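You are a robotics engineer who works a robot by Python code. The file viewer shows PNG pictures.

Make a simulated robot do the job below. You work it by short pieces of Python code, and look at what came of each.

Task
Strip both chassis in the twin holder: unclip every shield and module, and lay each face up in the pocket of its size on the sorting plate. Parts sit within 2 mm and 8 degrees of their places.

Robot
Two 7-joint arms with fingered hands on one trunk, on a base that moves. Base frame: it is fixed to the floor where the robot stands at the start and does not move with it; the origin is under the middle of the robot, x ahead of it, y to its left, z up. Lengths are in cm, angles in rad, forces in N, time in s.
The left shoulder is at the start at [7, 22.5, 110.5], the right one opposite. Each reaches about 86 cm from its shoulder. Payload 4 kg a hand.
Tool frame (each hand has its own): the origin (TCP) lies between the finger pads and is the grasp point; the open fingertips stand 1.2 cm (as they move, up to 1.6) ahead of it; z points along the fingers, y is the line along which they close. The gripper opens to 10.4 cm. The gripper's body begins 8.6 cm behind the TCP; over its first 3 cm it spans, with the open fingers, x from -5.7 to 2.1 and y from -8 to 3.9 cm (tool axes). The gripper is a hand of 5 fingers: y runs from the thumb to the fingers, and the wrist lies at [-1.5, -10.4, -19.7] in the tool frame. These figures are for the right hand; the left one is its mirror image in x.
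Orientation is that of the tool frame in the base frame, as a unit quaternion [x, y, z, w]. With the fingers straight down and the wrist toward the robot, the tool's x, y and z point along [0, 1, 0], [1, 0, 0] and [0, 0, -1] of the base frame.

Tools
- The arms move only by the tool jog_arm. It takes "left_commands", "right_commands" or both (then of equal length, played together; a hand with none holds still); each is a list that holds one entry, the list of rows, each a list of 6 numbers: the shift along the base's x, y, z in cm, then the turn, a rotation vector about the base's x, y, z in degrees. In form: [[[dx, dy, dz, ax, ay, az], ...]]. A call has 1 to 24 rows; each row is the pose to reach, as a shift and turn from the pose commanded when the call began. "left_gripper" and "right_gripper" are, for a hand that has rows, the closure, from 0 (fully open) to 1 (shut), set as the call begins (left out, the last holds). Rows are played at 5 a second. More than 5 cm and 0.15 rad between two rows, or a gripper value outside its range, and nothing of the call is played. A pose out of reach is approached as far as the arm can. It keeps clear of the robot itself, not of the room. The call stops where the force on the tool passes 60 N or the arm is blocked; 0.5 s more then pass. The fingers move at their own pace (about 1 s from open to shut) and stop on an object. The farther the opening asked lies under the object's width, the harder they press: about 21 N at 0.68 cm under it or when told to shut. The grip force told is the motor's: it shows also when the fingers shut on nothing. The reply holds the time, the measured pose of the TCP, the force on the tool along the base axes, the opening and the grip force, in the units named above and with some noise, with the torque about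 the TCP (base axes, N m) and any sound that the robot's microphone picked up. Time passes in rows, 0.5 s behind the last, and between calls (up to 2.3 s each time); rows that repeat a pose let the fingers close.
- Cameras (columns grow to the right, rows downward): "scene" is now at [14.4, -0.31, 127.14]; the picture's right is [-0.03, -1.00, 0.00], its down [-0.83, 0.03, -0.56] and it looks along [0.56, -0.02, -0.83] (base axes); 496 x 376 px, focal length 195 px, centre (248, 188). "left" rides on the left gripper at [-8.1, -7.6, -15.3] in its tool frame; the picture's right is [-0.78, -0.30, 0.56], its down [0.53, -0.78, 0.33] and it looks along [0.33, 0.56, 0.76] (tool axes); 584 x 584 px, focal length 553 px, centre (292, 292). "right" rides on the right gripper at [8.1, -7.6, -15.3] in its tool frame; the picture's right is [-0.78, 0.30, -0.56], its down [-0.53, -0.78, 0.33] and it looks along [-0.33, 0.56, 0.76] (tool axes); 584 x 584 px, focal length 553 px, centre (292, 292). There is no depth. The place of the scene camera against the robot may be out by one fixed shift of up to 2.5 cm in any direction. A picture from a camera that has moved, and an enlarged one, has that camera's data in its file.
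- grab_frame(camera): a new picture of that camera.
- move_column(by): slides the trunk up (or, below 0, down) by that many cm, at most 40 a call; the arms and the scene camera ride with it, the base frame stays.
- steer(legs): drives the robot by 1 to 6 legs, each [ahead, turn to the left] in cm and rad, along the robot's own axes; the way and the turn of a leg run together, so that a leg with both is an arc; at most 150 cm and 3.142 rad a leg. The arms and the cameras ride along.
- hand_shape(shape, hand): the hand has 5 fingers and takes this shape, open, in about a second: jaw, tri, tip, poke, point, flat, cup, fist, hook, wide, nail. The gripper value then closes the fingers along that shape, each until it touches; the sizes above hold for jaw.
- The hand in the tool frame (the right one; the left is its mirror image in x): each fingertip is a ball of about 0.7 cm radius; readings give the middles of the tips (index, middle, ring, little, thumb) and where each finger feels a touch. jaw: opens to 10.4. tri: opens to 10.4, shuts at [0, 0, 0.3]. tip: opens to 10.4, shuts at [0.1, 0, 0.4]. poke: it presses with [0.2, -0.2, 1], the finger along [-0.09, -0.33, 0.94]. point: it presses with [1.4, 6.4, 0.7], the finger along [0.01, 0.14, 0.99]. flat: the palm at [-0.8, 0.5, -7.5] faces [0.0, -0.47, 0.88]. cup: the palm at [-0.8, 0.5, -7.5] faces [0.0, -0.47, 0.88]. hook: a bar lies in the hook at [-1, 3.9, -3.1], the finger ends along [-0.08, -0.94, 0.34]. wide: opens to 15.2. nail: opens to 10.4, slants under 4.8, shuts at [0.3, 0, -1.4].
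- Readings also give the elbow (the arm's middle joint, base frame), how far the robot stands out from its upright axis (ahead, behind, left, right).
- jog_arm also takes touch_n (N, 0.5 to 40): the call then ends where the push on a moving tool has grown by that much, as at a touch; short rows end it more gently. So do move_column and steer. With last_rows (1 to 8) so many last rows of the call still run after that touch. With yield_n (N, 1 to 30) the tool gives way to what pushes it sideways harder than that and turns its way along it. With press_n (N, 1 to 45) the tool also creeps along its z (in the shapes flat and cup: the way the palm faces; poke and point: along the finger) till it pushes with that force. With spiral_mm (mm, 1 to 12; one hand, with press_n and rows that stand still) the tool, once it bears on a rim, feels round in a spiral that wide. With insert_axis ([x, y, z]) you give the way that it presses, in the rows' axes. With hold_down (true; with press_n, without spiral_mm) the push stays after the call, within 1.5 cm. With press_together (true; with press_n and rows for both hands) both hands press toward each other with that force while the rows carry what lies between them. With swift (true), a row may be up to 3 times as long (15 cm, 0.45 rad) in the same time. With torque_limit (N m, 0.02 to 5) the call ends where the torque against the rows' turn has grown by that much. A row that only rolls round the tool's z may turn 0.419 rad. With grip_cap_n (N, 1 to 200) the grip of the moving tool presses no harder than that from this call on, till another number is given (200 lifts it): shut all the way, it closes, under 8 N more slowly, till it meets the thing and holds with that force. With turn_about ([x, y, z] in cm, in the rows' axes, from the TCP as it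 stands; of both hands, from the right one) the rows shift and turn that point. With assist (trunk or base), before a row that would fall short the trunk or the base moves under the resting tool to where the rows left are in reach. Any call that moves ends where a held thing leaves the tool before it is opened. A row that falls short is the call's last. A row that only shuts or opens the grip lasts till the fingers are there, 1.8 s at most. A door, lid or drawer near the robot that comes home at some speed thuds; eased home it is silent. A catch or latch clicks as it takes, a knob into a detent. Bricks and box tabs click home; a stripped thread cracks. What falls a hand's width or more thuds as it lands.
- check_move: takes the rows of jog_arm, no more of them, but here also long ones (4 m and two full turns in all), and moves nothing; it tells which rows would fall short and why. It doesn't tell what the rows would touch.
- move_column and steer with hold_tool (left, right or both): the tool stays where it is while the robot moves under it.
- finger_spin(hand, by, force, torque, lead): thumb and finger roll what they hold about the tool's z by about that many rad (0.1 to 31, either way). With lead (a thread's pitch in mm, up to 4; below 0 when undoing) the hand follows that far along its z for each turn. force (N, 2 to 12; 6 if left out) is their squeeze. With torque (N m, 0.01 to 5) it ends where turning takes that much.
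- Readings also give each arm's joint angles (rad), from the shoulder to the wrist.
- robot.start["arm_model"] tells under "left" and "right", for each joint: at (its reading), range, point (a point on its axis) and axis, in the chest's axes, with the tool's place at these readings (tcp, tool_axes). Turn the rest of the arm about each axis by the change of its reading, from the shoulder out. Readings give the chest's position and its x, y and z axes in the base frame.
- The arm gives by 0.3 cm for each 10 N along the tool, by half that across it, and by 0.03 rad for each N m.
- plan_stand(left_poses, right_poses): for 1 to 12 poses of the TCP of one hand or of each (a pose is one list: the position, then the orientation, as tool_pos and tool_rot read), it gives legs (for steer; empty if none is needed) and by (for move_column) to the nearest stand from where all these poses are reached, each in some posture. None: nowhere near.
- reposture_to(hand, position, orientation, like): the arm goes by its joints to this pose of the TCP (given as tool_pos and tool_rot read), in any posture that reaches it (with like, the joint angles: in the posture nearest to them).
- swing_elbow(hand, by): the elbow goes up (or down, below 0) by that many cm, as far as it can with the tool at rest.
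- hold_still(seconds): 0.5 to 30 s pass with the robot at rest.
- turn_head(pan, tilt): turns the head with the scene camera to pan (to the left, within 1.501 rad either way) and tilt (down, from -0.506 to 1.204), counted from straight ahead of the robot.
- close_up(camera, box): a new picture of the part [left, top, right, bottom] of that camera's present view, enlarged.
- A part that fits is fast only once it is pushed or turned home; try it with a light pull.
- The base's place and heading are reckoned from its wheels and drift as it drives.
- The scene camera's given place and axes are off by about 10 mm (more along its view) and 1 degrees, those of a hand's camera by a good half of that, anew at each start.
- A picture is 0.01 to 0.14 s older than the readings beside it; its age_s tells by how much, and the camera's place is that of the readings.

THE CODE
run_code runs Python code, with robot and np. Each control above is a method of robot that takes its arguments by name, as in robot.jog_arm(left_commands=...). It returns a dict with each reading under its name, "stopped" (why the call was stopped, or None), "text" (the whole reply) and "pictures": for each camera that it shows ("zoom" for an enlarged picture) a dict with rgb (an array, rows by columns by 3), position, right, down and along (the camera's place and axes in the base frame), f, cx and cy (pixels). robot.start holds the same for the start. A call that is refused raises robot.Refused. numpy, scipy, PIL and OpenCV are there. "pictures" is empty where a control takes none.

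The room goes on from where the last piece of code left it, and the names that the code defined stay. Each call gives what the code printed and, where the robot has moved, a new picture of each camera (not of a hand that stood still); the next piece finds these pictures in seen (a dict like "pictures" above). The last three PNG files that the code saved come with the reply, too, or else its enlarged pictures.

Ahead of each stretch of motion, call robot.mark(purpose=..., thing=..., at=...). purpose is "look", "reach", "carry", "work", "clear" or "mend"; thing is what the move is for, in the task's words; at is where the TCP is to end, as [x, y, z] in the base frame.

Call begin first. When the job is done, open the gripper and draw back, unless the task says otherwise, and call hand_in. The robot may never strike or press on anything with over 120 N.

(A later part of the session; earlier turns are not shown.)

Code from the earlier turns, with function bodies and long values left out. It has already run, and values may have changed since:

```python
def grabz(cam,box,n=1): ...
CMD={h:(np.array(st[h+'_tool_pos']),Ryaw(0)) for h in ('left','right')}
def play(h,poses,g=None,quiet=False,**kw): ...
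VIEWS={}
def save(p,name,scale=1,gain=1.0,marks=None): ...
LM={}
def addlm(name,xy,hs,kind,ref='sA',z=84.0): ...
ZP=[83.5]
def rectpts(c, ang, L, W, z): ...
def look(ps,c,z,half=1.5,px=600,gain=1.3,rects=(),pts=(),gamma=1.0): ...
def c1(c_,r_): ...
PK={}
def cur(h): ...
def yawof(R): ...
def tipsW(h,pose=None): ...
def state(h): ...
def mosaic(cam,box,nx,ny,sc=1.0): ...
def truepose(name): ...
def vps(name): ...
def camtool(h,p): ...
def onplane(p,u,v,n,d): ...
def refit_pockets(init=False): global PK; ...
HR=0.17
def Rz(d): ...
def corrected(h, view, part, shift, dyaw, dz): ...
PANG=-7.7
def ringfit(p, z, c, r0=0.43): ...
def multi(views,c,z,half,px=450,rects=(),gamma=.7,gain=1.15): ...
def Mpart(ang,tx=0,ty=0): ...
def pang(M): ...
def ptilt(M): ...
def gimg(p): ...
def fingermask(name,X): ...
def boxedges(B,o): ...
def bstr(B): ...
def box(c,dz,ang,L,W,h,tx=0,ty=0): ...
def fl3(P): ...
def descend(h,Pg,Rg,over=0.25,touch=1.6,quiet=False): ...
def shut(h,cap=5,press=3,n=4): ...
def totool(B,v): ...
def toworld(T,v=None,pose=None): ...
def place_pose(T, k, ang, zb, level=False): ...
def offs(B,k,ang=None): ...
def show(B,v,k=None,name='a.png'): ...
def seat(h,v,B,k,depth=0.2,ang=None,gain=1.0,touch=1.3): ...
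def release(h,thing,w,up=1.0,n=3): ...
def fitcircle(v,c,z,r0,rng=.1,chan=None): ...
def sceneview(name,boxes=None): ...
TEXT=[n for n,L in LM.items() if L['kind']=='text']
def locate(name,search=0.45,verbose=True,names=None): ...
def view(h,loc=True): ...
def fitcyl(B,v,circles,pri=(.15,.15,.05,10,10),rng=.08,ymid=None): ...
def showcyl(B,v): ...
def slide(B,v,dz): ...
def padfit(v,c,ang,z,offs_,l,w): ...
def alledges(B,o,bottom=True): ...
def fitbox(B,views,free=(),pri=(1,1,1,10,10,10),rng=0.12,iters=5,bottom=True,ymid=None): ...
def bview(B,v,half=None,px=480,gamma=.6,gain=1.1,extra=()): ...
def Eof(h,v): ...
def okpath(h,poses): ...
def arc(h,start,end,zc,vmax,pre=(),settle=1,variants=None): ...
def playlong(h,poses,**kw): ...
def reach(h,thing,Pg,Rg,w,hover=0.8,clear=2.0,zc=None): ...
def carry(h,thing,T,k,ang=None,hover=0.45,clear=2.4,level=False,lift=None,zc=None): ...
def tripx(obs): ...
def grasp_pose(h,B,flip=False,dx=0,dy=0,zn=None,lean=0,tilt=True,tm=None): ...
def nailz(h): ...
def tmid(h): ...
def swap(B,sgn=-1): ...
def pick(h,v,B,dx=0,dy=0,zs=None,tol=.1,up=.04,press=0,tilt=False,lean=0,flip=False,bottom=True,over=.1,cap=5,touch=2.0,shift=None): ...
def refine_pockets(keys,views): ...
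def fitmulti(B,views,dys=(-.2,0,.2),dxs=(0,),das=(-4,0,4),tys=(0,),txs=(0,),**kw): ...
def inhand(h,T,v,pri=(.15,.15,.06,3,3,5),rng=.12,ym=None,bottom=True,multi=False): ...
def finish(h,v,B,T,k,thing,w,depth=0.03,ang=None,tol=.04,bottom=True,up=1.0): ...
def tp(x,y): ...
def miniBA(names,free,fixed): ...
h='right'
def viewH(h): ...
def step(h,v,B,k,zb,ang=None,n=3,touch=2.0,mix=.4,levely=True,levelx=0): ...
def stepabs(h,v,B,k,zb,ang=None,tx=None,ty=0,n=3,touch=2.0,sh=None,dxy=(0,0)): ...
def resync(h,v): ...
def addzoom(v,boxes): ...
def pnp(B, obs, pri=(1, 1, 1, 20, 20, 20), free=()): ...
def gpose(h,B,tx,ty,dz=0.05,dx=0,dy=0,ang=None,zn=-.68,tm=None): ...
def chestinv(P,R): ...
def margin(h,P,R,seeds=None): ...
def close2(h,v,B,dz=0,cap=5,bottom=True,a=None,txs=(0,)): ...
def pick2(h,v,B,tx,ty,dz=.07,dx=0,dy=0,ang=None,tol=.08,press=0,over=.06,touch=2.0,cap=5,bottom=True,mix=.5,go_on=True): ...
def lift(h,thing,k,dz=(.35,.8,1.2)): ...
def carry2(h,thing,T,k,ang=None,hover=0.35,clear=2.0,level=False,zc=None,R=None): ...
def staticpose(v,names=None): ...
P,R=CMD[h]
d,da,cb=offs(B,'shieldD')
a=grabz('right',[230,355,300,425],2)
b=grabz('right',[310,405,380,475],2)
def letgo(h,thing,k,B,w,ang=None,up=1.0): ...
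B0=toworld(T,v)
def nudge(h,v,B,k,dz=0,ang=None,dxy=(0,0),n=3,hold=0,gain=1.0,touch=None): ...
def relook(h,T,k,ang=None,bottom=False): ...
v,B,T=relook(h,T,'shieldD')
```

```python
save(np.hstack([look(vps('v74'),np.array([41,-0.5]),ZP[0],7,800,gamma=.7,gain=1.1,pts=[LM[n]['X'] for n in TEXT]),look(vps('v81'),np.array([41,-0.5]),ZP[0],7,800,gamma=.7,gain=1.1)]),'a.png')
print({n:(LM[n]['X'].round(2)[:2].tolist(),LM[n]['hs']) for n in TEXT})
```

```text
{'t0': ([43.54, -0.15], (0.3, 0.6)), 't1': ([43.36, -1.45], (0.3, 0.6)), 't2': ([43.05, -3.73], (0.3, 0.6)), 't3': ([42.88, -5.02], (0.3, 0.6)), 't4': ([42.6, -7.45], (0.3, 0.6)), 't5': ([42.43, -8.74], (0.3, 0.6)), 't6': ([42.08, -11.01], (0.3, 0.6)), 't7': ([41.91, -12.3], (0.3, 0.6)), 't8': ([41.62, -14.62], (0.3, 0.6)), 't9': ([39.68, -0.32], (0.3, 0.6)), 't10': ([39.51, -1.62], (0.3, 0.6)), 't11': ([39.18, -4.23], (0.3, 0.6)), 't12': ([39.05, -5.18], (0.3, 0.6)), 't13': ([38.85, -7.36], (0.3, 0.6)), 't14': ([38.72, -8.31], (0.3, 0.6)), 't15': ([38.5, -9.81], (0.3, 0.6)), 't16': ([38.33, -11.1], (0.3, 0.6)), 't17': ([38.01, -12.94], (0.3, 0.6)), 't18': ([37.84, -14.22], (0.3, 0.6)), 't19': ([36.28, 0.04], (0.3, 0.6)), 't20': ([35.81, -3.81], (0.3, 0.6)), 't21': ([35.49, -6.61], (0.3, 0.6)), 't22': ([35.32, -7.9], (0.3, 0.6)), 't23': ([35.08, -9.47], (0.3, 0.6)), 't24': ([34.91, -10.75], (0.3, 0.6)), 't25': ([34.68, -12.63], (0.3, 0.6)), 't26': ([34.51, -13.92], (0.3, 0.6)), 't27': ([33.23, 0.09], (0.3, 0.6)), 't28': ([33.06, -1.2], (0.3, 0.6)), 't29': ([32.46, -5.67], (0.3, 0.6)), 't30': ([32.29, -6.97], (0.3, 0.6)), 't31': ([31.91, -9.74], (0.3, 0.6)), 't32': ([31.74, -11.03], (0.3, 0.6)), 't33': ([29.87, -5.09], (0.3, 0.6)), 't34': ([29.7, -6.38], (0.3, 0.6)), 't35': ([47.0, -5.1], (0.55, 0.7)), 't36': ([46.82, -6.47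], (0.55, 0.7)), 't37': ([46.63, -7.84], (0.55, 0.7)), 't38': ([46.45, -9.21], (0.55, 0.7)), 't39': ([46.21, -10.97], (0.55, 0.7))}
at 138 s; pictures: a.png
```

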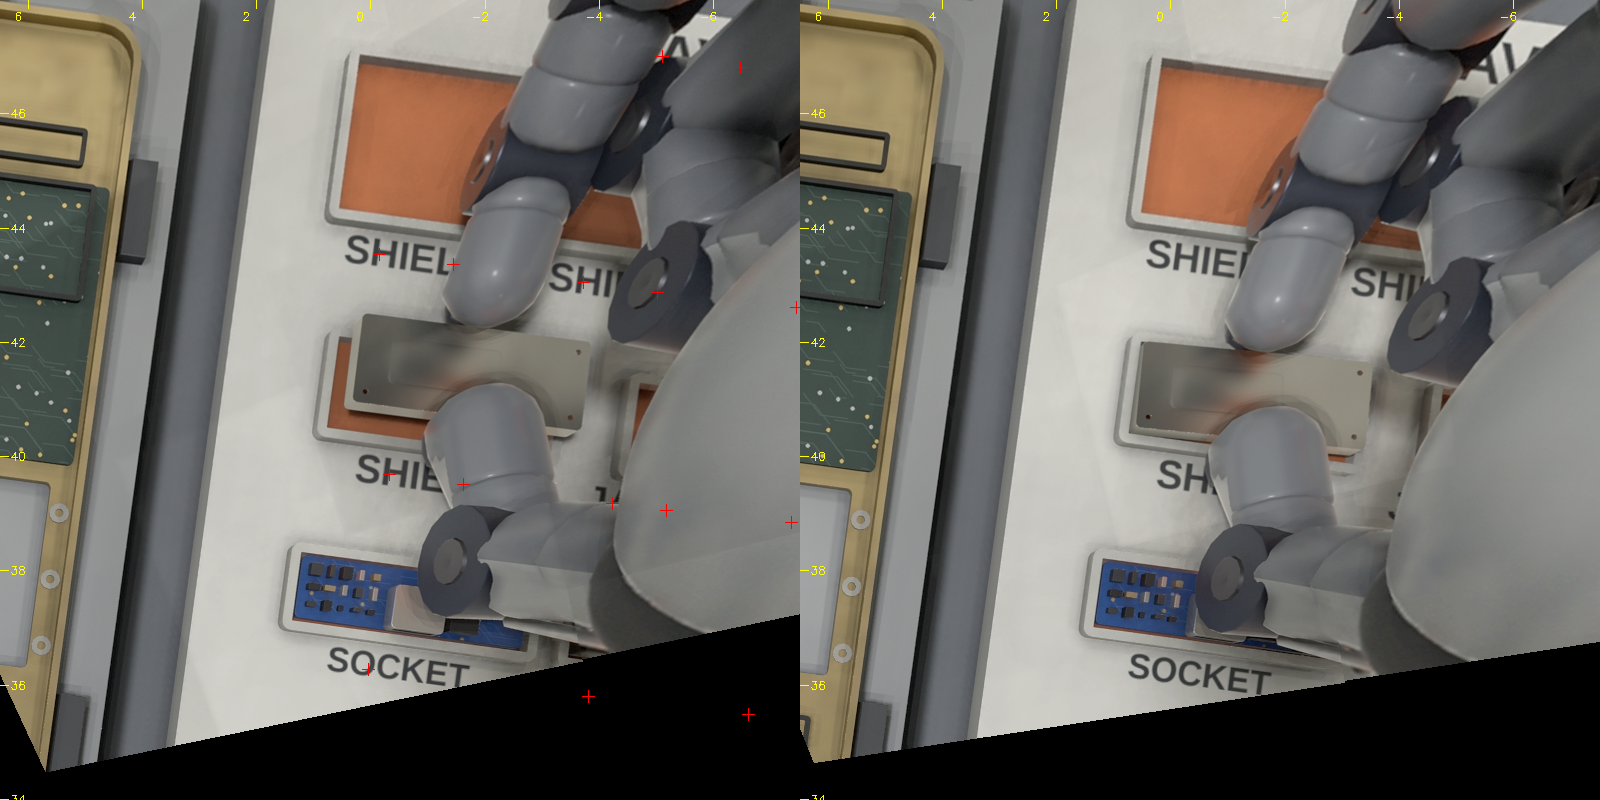

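```python
for n,xy,hs,z in (('s0',(39.75,0.0),(.3,.3),ZP[0]),('s1',(36.42,0.35),(.25,.4),ZP[0]),('s2',(36.25,-.7),(.25,.4),ZP[0]),('s3',(43.6,0.15),(.3,.35),ZP[0]),('s4',(43.1,-3.5),(.28,.36),ZP[0])):
    addlm(n,xy,hs,'text','v74',z);TEXT.append(n)
for vv in ('v76','v78','v80','v81'): locate(vv);print('   ',[n for n in TEXT if vv in LM[n]['obs']],truepose(vv)[0]-staticpose(vv)[0])
v='v81'
B0=toworld(T,v);p=vps(v)[1]
save(p['rgb'],'b.png',scale=2,gain=1.5)
```

```text
v76 n 7 med 0.0011 bad [] P [41.034 -1.292 84.245] yaw -6.85 vs cmd [0.369 0.02  0.159] [-0.3  -0.29  3.35] dv [ 0.352 -0.105  0.024]
    ['t0', 't16', 's0', 's1', 's2', 's3', 's4'] [ 0.264 -0.076 -0.011]
v78 n 8 med 0.0013 bad [] P [41.051 -1.382 84.331] yaw -7.35 vs cmd [ 0.386 -0.07   0.246] [-0.28 -0.25  2.85] dv [ 0.256 -0.161  0.006]
    ['t0', 't9', 't16', 's0', 's1', 's2', 's3', 's4'] [ 0.274 -0.078 -0.016]
v80 n 8 med 0.0011 bad [] P [41.104 -1.486 84.275] yaw -7.38 vs cmd [ 0.439 -0.174  0.189] [-0.3  -0.32  2.83] dv [ 0.265 -0.138  0.159]
    ['t0', 't9', 't16', 's0', 's1', 's2', 's3', 's4'] [ 0.261 -0.078  0.031]
v81 n 6 med 0.0007 bad [] P [41.096 -1.274 84.29 ] yaw -10.01 vs cmd [0.431 0.038 0.205] [-0.16 -0.35  0.19] dv [ 0.291 -0.133 -0.075]
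    ['t0', 's0', 's1', 's2', 's3', 's4'] [ 0.27  -0.077 -0.016]
at 138 s; pictures: b.png
```

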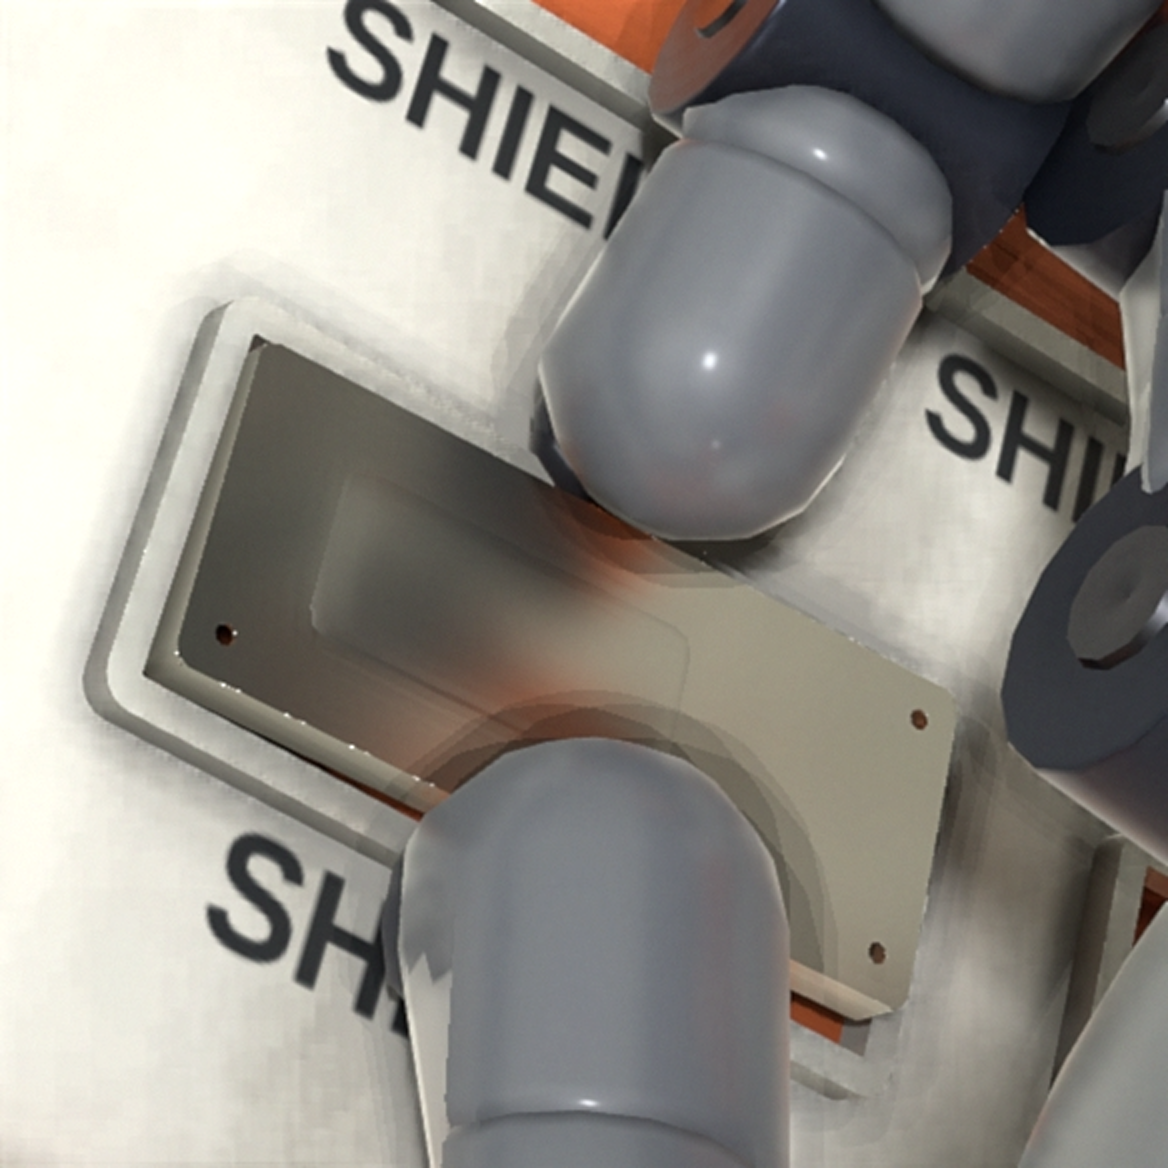

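```python
B=pnp(B0,[(p,(-1,1,1),(262/2,336/2)),(p,(-1,-1,1),(174/2,663/2)),(p,(1,1,1),(958/2,696/2)),(p,(1,-1,1),(903/2,1021/2)),(p,(1,-1,0),(862/2,1027/2))],pri=(.1,.1,.03,3,3,3));print(bstr(B))
B=fitbox(B,[v],pri=(.1,.1,.03,3,3,3),rng=.035,bottom=False);print(bstr(B));offs(B,'shieldD');T=totool(B,v);print(T['c'])
def corners(B,k,ang=None):
    M=Mpart(PANG if ang is None else ang)
    for sx,sy in((-1,1),(-1,-1),(1,1),(1,-1)):
        X=B['c']+B['M']@np.array([sx*B['L']/2,sy*B['W']/2,-B['h']]);e=M.T@(X-np.r_[PK[k][0],ZP[0]+HR])
        print((sx,sy),'gaps x %.3f y %.3f'%(B['L']/2+.04-sx*e[0],B['W']/2+.04-sy*e[1]),'over rim %.3f'%e[2])
corners(B,'shieldD');show(B,v,'shieldD')
```

```text
pnp res 2.0867176164449575
c [40.997 -1.108 85.164] (top-plate 0.444) ang -6.52 tilt [-2.2 -2.1] L 3.800 W 1.500 h 0.288 q 0.98 n 131 sdz 0.026
c [41.013 -1.122 85.156] (top-plate 0.436) ang -6.71 tilt [-2.4 -2.5] L 3.800 W 1.500 h 0.288 q 0.97 n 129 sdz 0.026
   off pocket [0.015 0.035] turn 0.99 bottom over rim -0.022
[ 0.134 -0.102 -0.866]
(-1, 1) gaps x -0.008 y 0.067 over rim -0.136
(-1, -1) gaps x 0.018 y 0.015 over rim -0.073
(1, 1) gaps x 0.092 y -0.005 over rim 0.029
(1, -1) gaps x 0.066 y 0.087 over rim 0.092
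at 138 s; pictures: a.png
```

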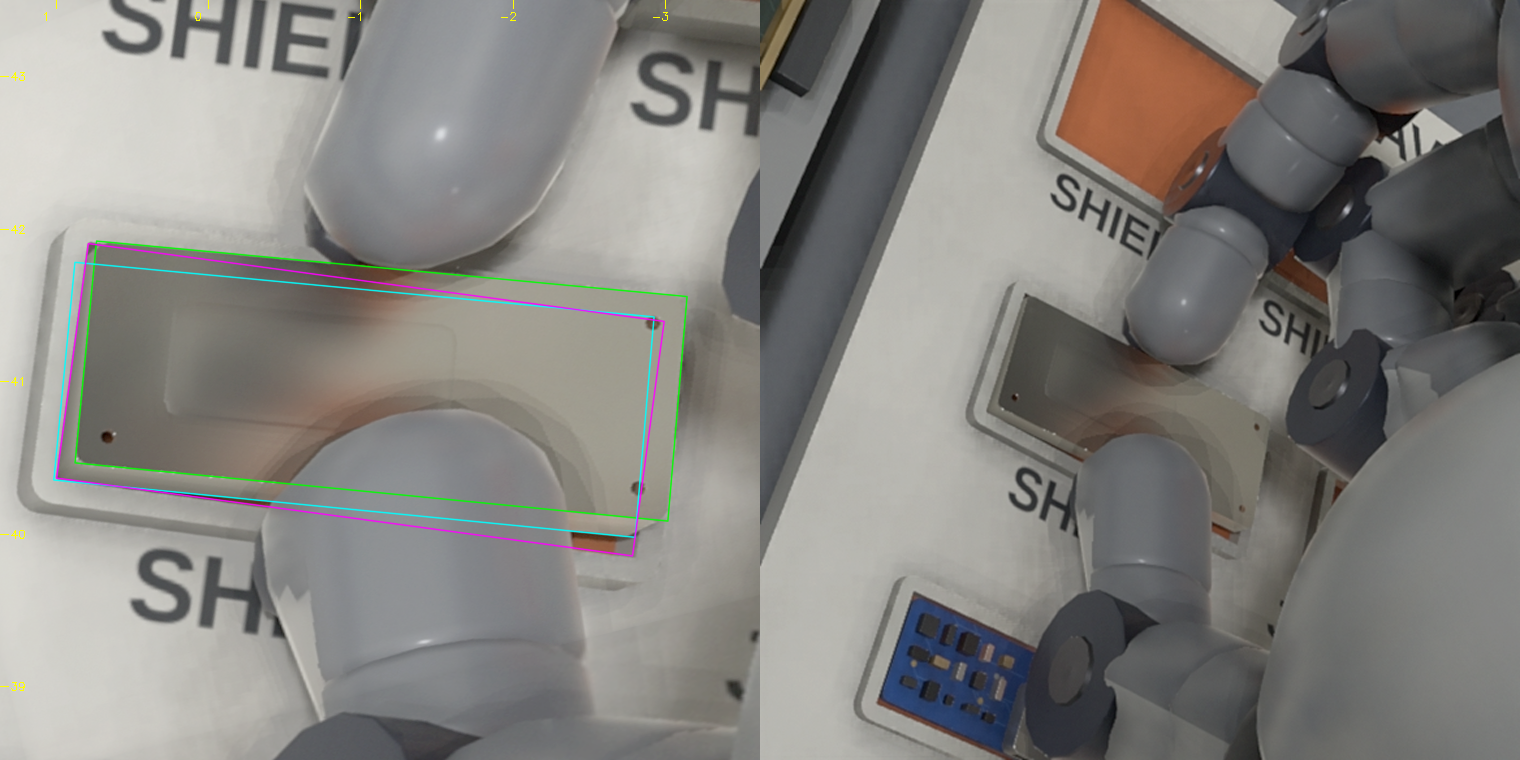

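```python
def corners(B,k,ang=None,verbose=True):
    M=Mpart(PANG if ang is None else ang);worst=9;out=[]
    for sx,sy in((-1,1),(-1,-1),(1,1),(1,-1)):
        X=B['c']+B['M']@np.array([sx*B['L']/2,sy*B['W']/2,-B['h']]);e=M.T@(X-np.r_[PK[k][0],ZP[0]+HR])
        g=(B['L']/2+.04-sx*e[0],B['W']/2+.04-sy*e[1]);out.append('(%+d%+d) %.3f %.3f z%.3f'%(sx,sy,g[0],g[1],e[2]))
        worst=min(worst,min(g)+(.03 if e[2]<-.07 else 0))
    if verbose:print('   corners',' | '.join(out),'worst %.3f'%worst)
    return worst
P,R=CMD[h]
r=play(h,[(P+[-.03,0,0],Rz(-.8)@R)]*2)
v=view(h);B=fitbox(toworld(T,v),[v],pri=(.1,.1,.02,2,2,3),rng=.035,bottom=False);print(bstr(B));offs(B,'shieldD');T=totool(B,v);show(B,v,'shieldD')
if corners(B,'shieldD')>0.005 and B['q']>.85: v=letgo(h,'long shield','shieldD',B,1.55)
```

```text
t 138.1 stop None P [40.68 -1.21 84.17] cmd-err [0.045 0.102 0.084] rot-err [-0.12 -0.38 -0.19] F [0.9, -0.9, 1.5] w 1.02 gf 5.5 tips [0.34, 1.18, -1.26] [0.21, -1.5, -1.56] q [1.279, 0.269, -1.944, 2.049, -2.601, 1.667, -1.011]
   | right_touch: [[0.01, 0.68, -0.84], -, -, -, [-0.12, -0.79, -0.81]]
   | right joints allow a turn about the tool's z of: [5.236, -1.745]
v82 n 7 med 0.0014 bad [] P [41.014 -1.263 84.288] yaw -11.01 vs cmd [0.379 0.049 0.202] [-0.21 -0.34  0.  ] dv [ 0.195 -0.044  0.037]
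c [40.94  -1.1   85.155] (top-plate 0.435) ang -8.19 tilt [-2.  -2.9] L 3.800 W 1.500 h 0.288 q 0.98 n 130 sdz 0.019
   off pocket [-0.057  0.055] turn -0.49 bottom over rim -0.022
   corners (-1+1) 0.002 0.091 z-0.145 | (-1-1) -0.011 -0.010 z-0.093 | (+1+1) 0.083 0.117 z0.048 | (+1-1) 0.096 -0.036 z0.100 worst -0.036
at 138 s; pictures: scene, a.png
```

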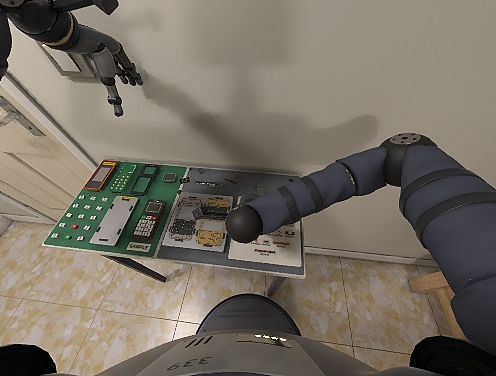

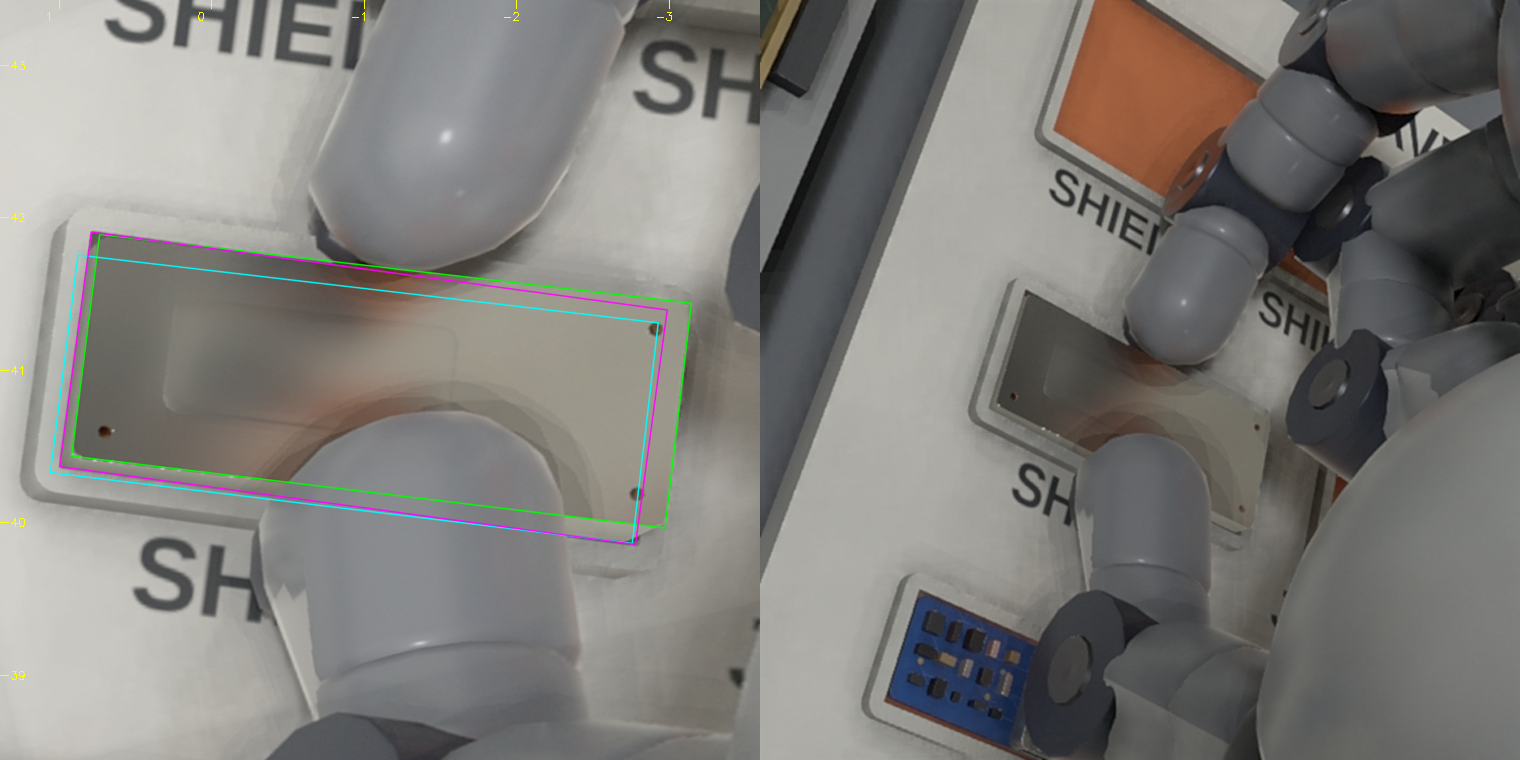

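```python
v=letgo(h,'long shield','shieldD',B,1.55)
```

```text
t 140.0 stop None P [40.59 -1.34 85.31] cmd-err [-0.045 -0.028  0.224] rot-err [-0.12 -0.38 -0.19] F [0.7, -0.8, 0.6] w 1.54 gf 0.1 tips [0.27, 1.48, -1.34] [0.16, -1.64, -1.48] q [1.318, 0.265, -1.948, 2.07, -2.566, 1.67, -0.995]
   | right joints allow a turn about the tool's z of: [4.712, -1.745]
v83 n 7 med 0.0011 bad [] P [40.949 -1.301 85.294] yaw -11.00 vs cmd [0.314 0.011 0.208] [-0.18 -0.35  0.01] dv [ 0.365 -0.121 -0.035]
lies: c [40.96  -1.178 85.043] (top-plate 0.323) ang -7.74 tilt [-0.2  0.1] L 3.800 W 1.500 h 0.288 q 0.87 n 134 sdz 0.041
at 140 s; pictures: scene, right, b.png
```

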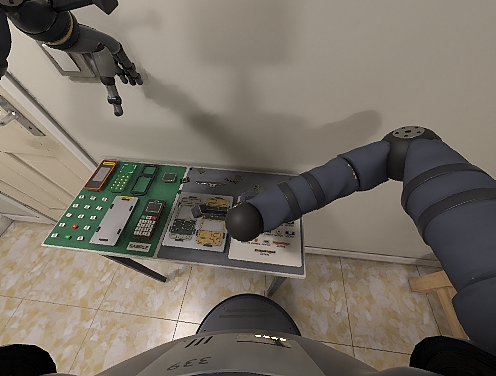

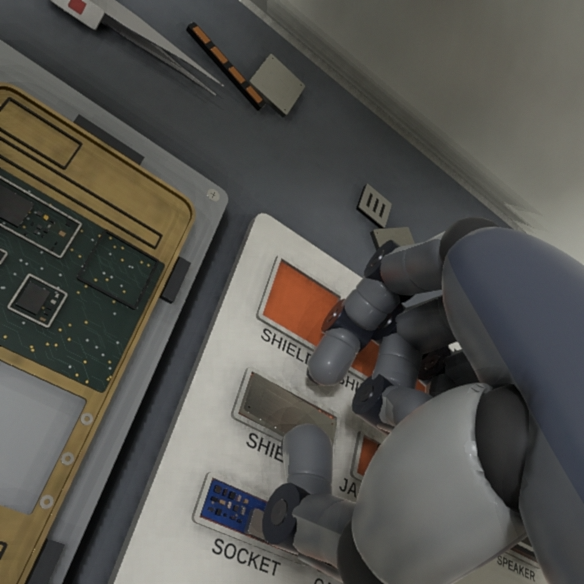

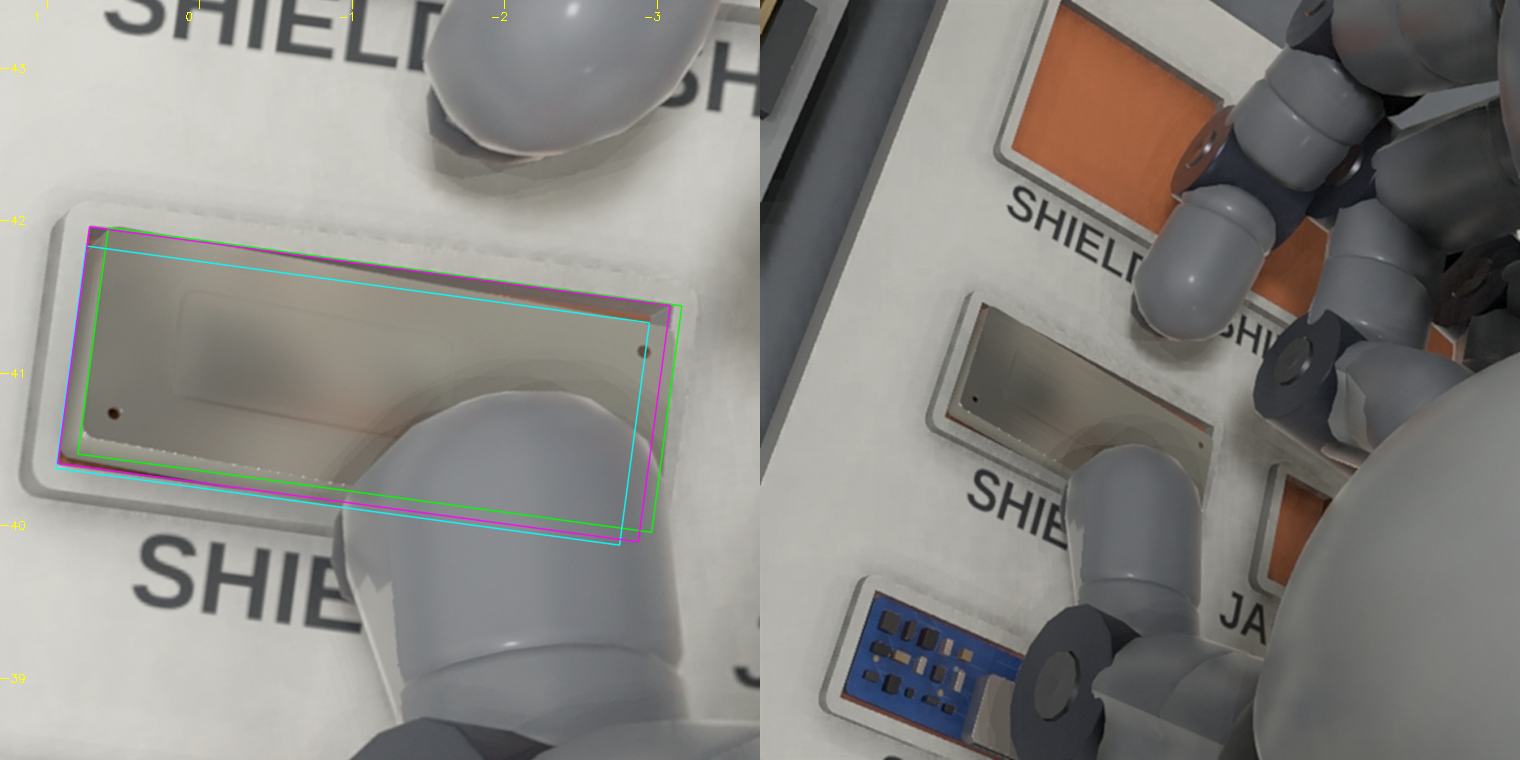

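```python
addzoom(v,[[225,355,345,475]])
p=vps(v)[-1];save(p['rgb'],'a.png',scale=2,gain=1.5)
Bc=box(PK['shieldD'][0],.36,PANG-1.5,3.8,1.5,.288,-6,0)
Bc=fitmulti(Bc,[v],dys=(-.1,-.05,0),dxs=(0,),das=(-1.5,0,1.5),tys=(-2,0,2),txs=(-3,0,3),pri=(.1,.1,.05,4,3,3),rng=.04,bottom=False);print(bstr(Bc));corners(Bc,'shieldD');show(Bc,v,'shieldD','b.png')
```

```text
c [40.927 -1.145 85.1  ] (top-plate 0.380) ang -10.59 tilt [-7.5 -0.1] L 3.800 W 1.500 h 0.288 q 0.94 n 135 sdz 0.041
   corners (-1+1) 0.063 0.050 z-0.178 | (-1-1) -0.012 0.045 z0.017 | (+1+1) 0.022 0.240 z-0.169 | (+1-1) 0.097 -0.146 z0.026 worst -0.146
at 140 s; pictures: a.png, b.png
```

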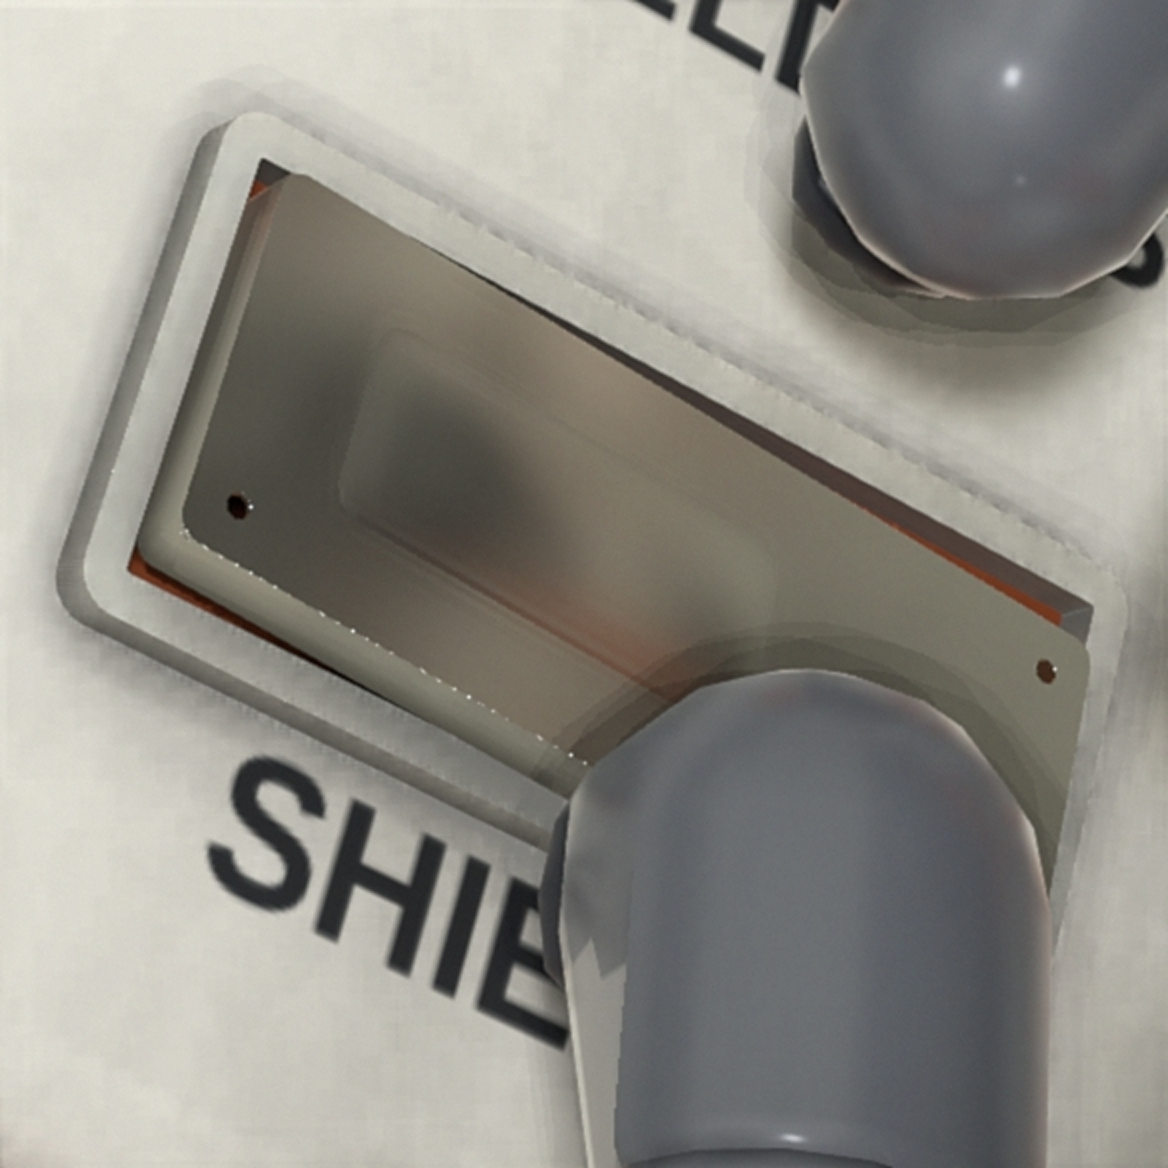

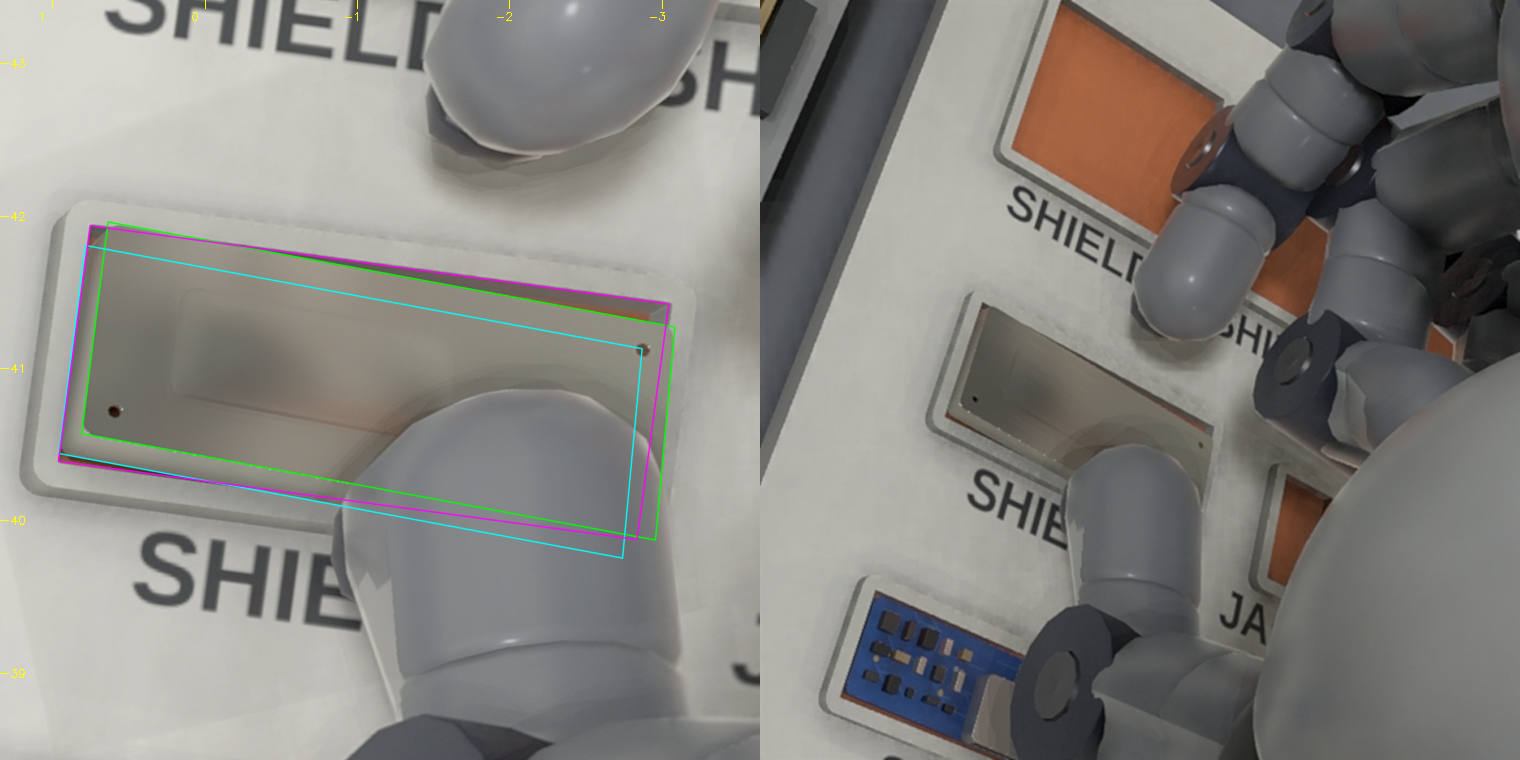

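```python
B=Bc;Pv,Rv=truepose(v);E=Eof(h,v);Rc=CMD[h][1]
X=B['c']+B['M']@np.array([.65,0,0]);Pt=X-Rv@np.array([-.15,-.04,0]);Pt[2]=ZP[0]+.33-.71
Pc=Pt-E;robot.mark(purpose='mend',thing='long shield',at=fl3(Pc+.37*Rc[:,1]))
P0=CMD[h][0]
r=play(h,[(np.r_[P0[:2]*.3+Pc[:2]*.7,P0[2]-.15],Rc),(Pc+[0,0,.35],Rc),(Pc+[0,0,.1],Rc),(Pc,Rc)],touch_n=2.0)
v=view(h);B=fitbox(B,[v],pri=(.1,.1,.03,3,3,3),rng=.04,bottom=False);print(bstr(B));corners(B,'shieldD');T=totool(B,v);print(T['c'],'thumb nail over plate',truepose(v)[0][2]+.71-ZP[0]);show(B,v,'shieldD')
```

```text
t 141.3 stop None P [40.49 -1.5  84.24] cmd-err [-0.072  0.155  0.108] rot-err [-0.19 -0.29 -0.19] F [1.3, 1.6, -0.3] w 1.54 gf 0.0 tips [0.27, 1.48, -1.34] [0.16, -1.64, -1.48] q [1.304, 0.274, -1.969, 2.063, -2.59, 1.655, -0.99]
   | right joints allow a turn about the tool's z of: [5.236, -1.745]
v84 n 8 med 0.0008 bad [] P [40.878 -1.736 84.291] yaw -11.00 vs cmd [ 0.316 -0.081  0.159] [-0.23 -0.34  0.01] dv [ 0.309 -0.113  0.075]
c [40.929 -1.15  85.095] (top-plate 0.375) ang -10.65 tilt [-7.4 -0.2] L 3.800 W 1.500 h 0.288 q 0.90 n 145 sdz 0.026
   corners (-1+1) 0.069 0.046 z-0.184 | (-1-1) -0.008 0.049 z0.010 | (+1+1) 0.016 0.240 z-0.171 | (+1-1) 0.093 -0.145 z0.024 worst -0.145
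[ 0.583 -0.057 -0.807] thumb nail over plate 0.2804875647125584
at 141 s; pictures: scene, right, a.png
```

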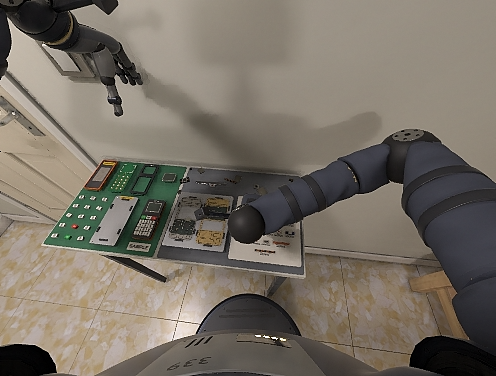

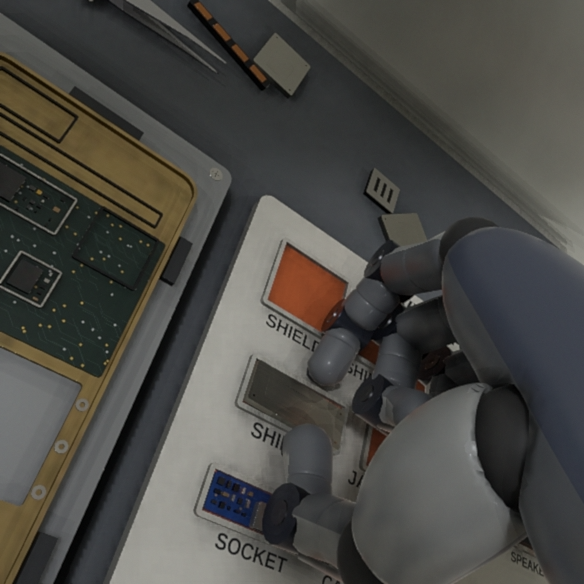

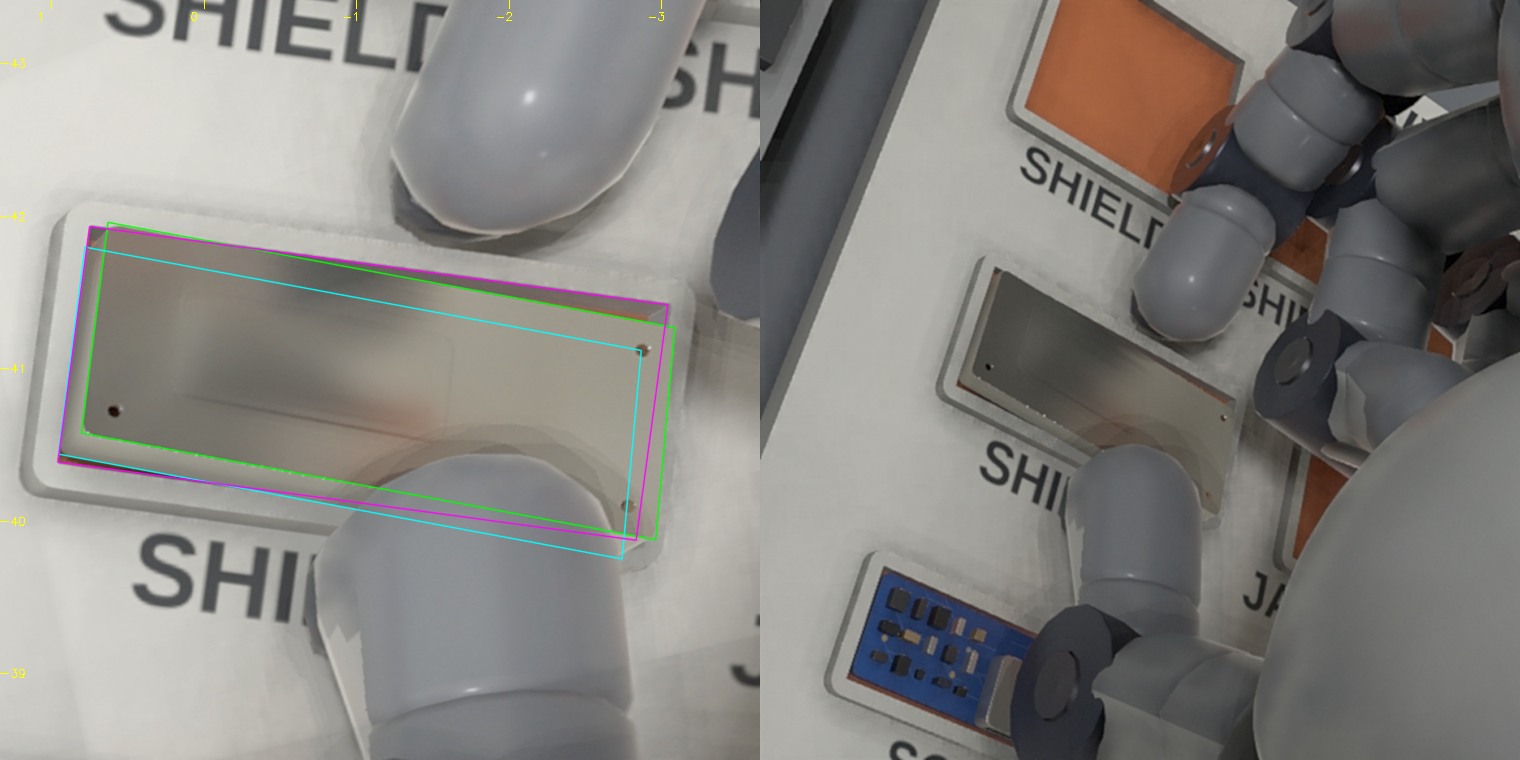

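```python
P,R=CMD[h];u=np.r_[R[:2,1],0]
r=play(h,[(P+u*d+[0,0,.03],R) for d in (.12,.2,.28,.35)],touch_n=2.2)
v=view(h)
c1=fitbox(B,[v],pri=(.1,.1,.03,3,3,3),rng=.05,bottom=False)
c2=fitmulti(box(PK['shieldD'][0],.288,PANG,3.8,1.5,.288),[v],dys=(-.03,.03),das=(-.7,.7),pri=(.1,.1,.03,3,3,3),rng=.035,bottom=False)
for c in (c1,c2):print(bstr(c));corners(c,'shieldD')
show(c2,v,'shieldD');save(VIEWS[v]['ps'][1]['rgb'],'b.png',scale=2,gain=1.5)
```

```text
t 142.4 stop None P [40.9  -1.64 84.35] cmd-err [-0.006  0.082  0.188] rot-err [-0.12 -0.38 -0.19] F [0.3, 0.0, 0.3] w 1.54 gf 0.0 tips [0.27, 1.48, -1.34] [0.16, -1.64, -1.48] q [1.307, 0.276, -1.965, 2.056, -2.587, 1.646, -0.995]
   | right joints allow a turn about the tool's z of: [5.236, -1.745]
v85 n 8 med 0.0008 bad [] P [41.242 -1.74  84.378] yaw -11.03 vs cmd [ 0.336 -0.018  0.216] [-0.21 -0.34 -0.02] dv [ 0.325 -0.158  0.056]
c [40.986 -1.147 85.075] (top-plate 0.355) ang -7.64 tilt [-1.2  0.5] L 3.800 W 1.500 h 0.288 q 0.98 n 139 sdz 0.027
   corners (-1+1) 0.016 0.050 z-0.102 | (-1-1) 0.017 0.030 z-0.069 | (+1+1) 0.064 0.047 z-0.138 | (+1-1) 0.063 0.033 z-0.105 worst 0.017
c [41.013 -1.195 84.995] (top-plate 0.275) ang -7.82 tilt [-0.5  0.1] L 3.800 W 1.500 h 0.288 q 0.98 n 142 sdz 0.026
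   corners (-1+1) 0.064 0.007 z-0.186 | (-1-1) 0.061 0.073 z-0.173 | (+1+1) 0.016 0.015 z-0.193 | (+1-1) 0.019 0.065 z-0.180 worst 0.037
at 142 s; pictures: scene, right, a.png, b.png
```

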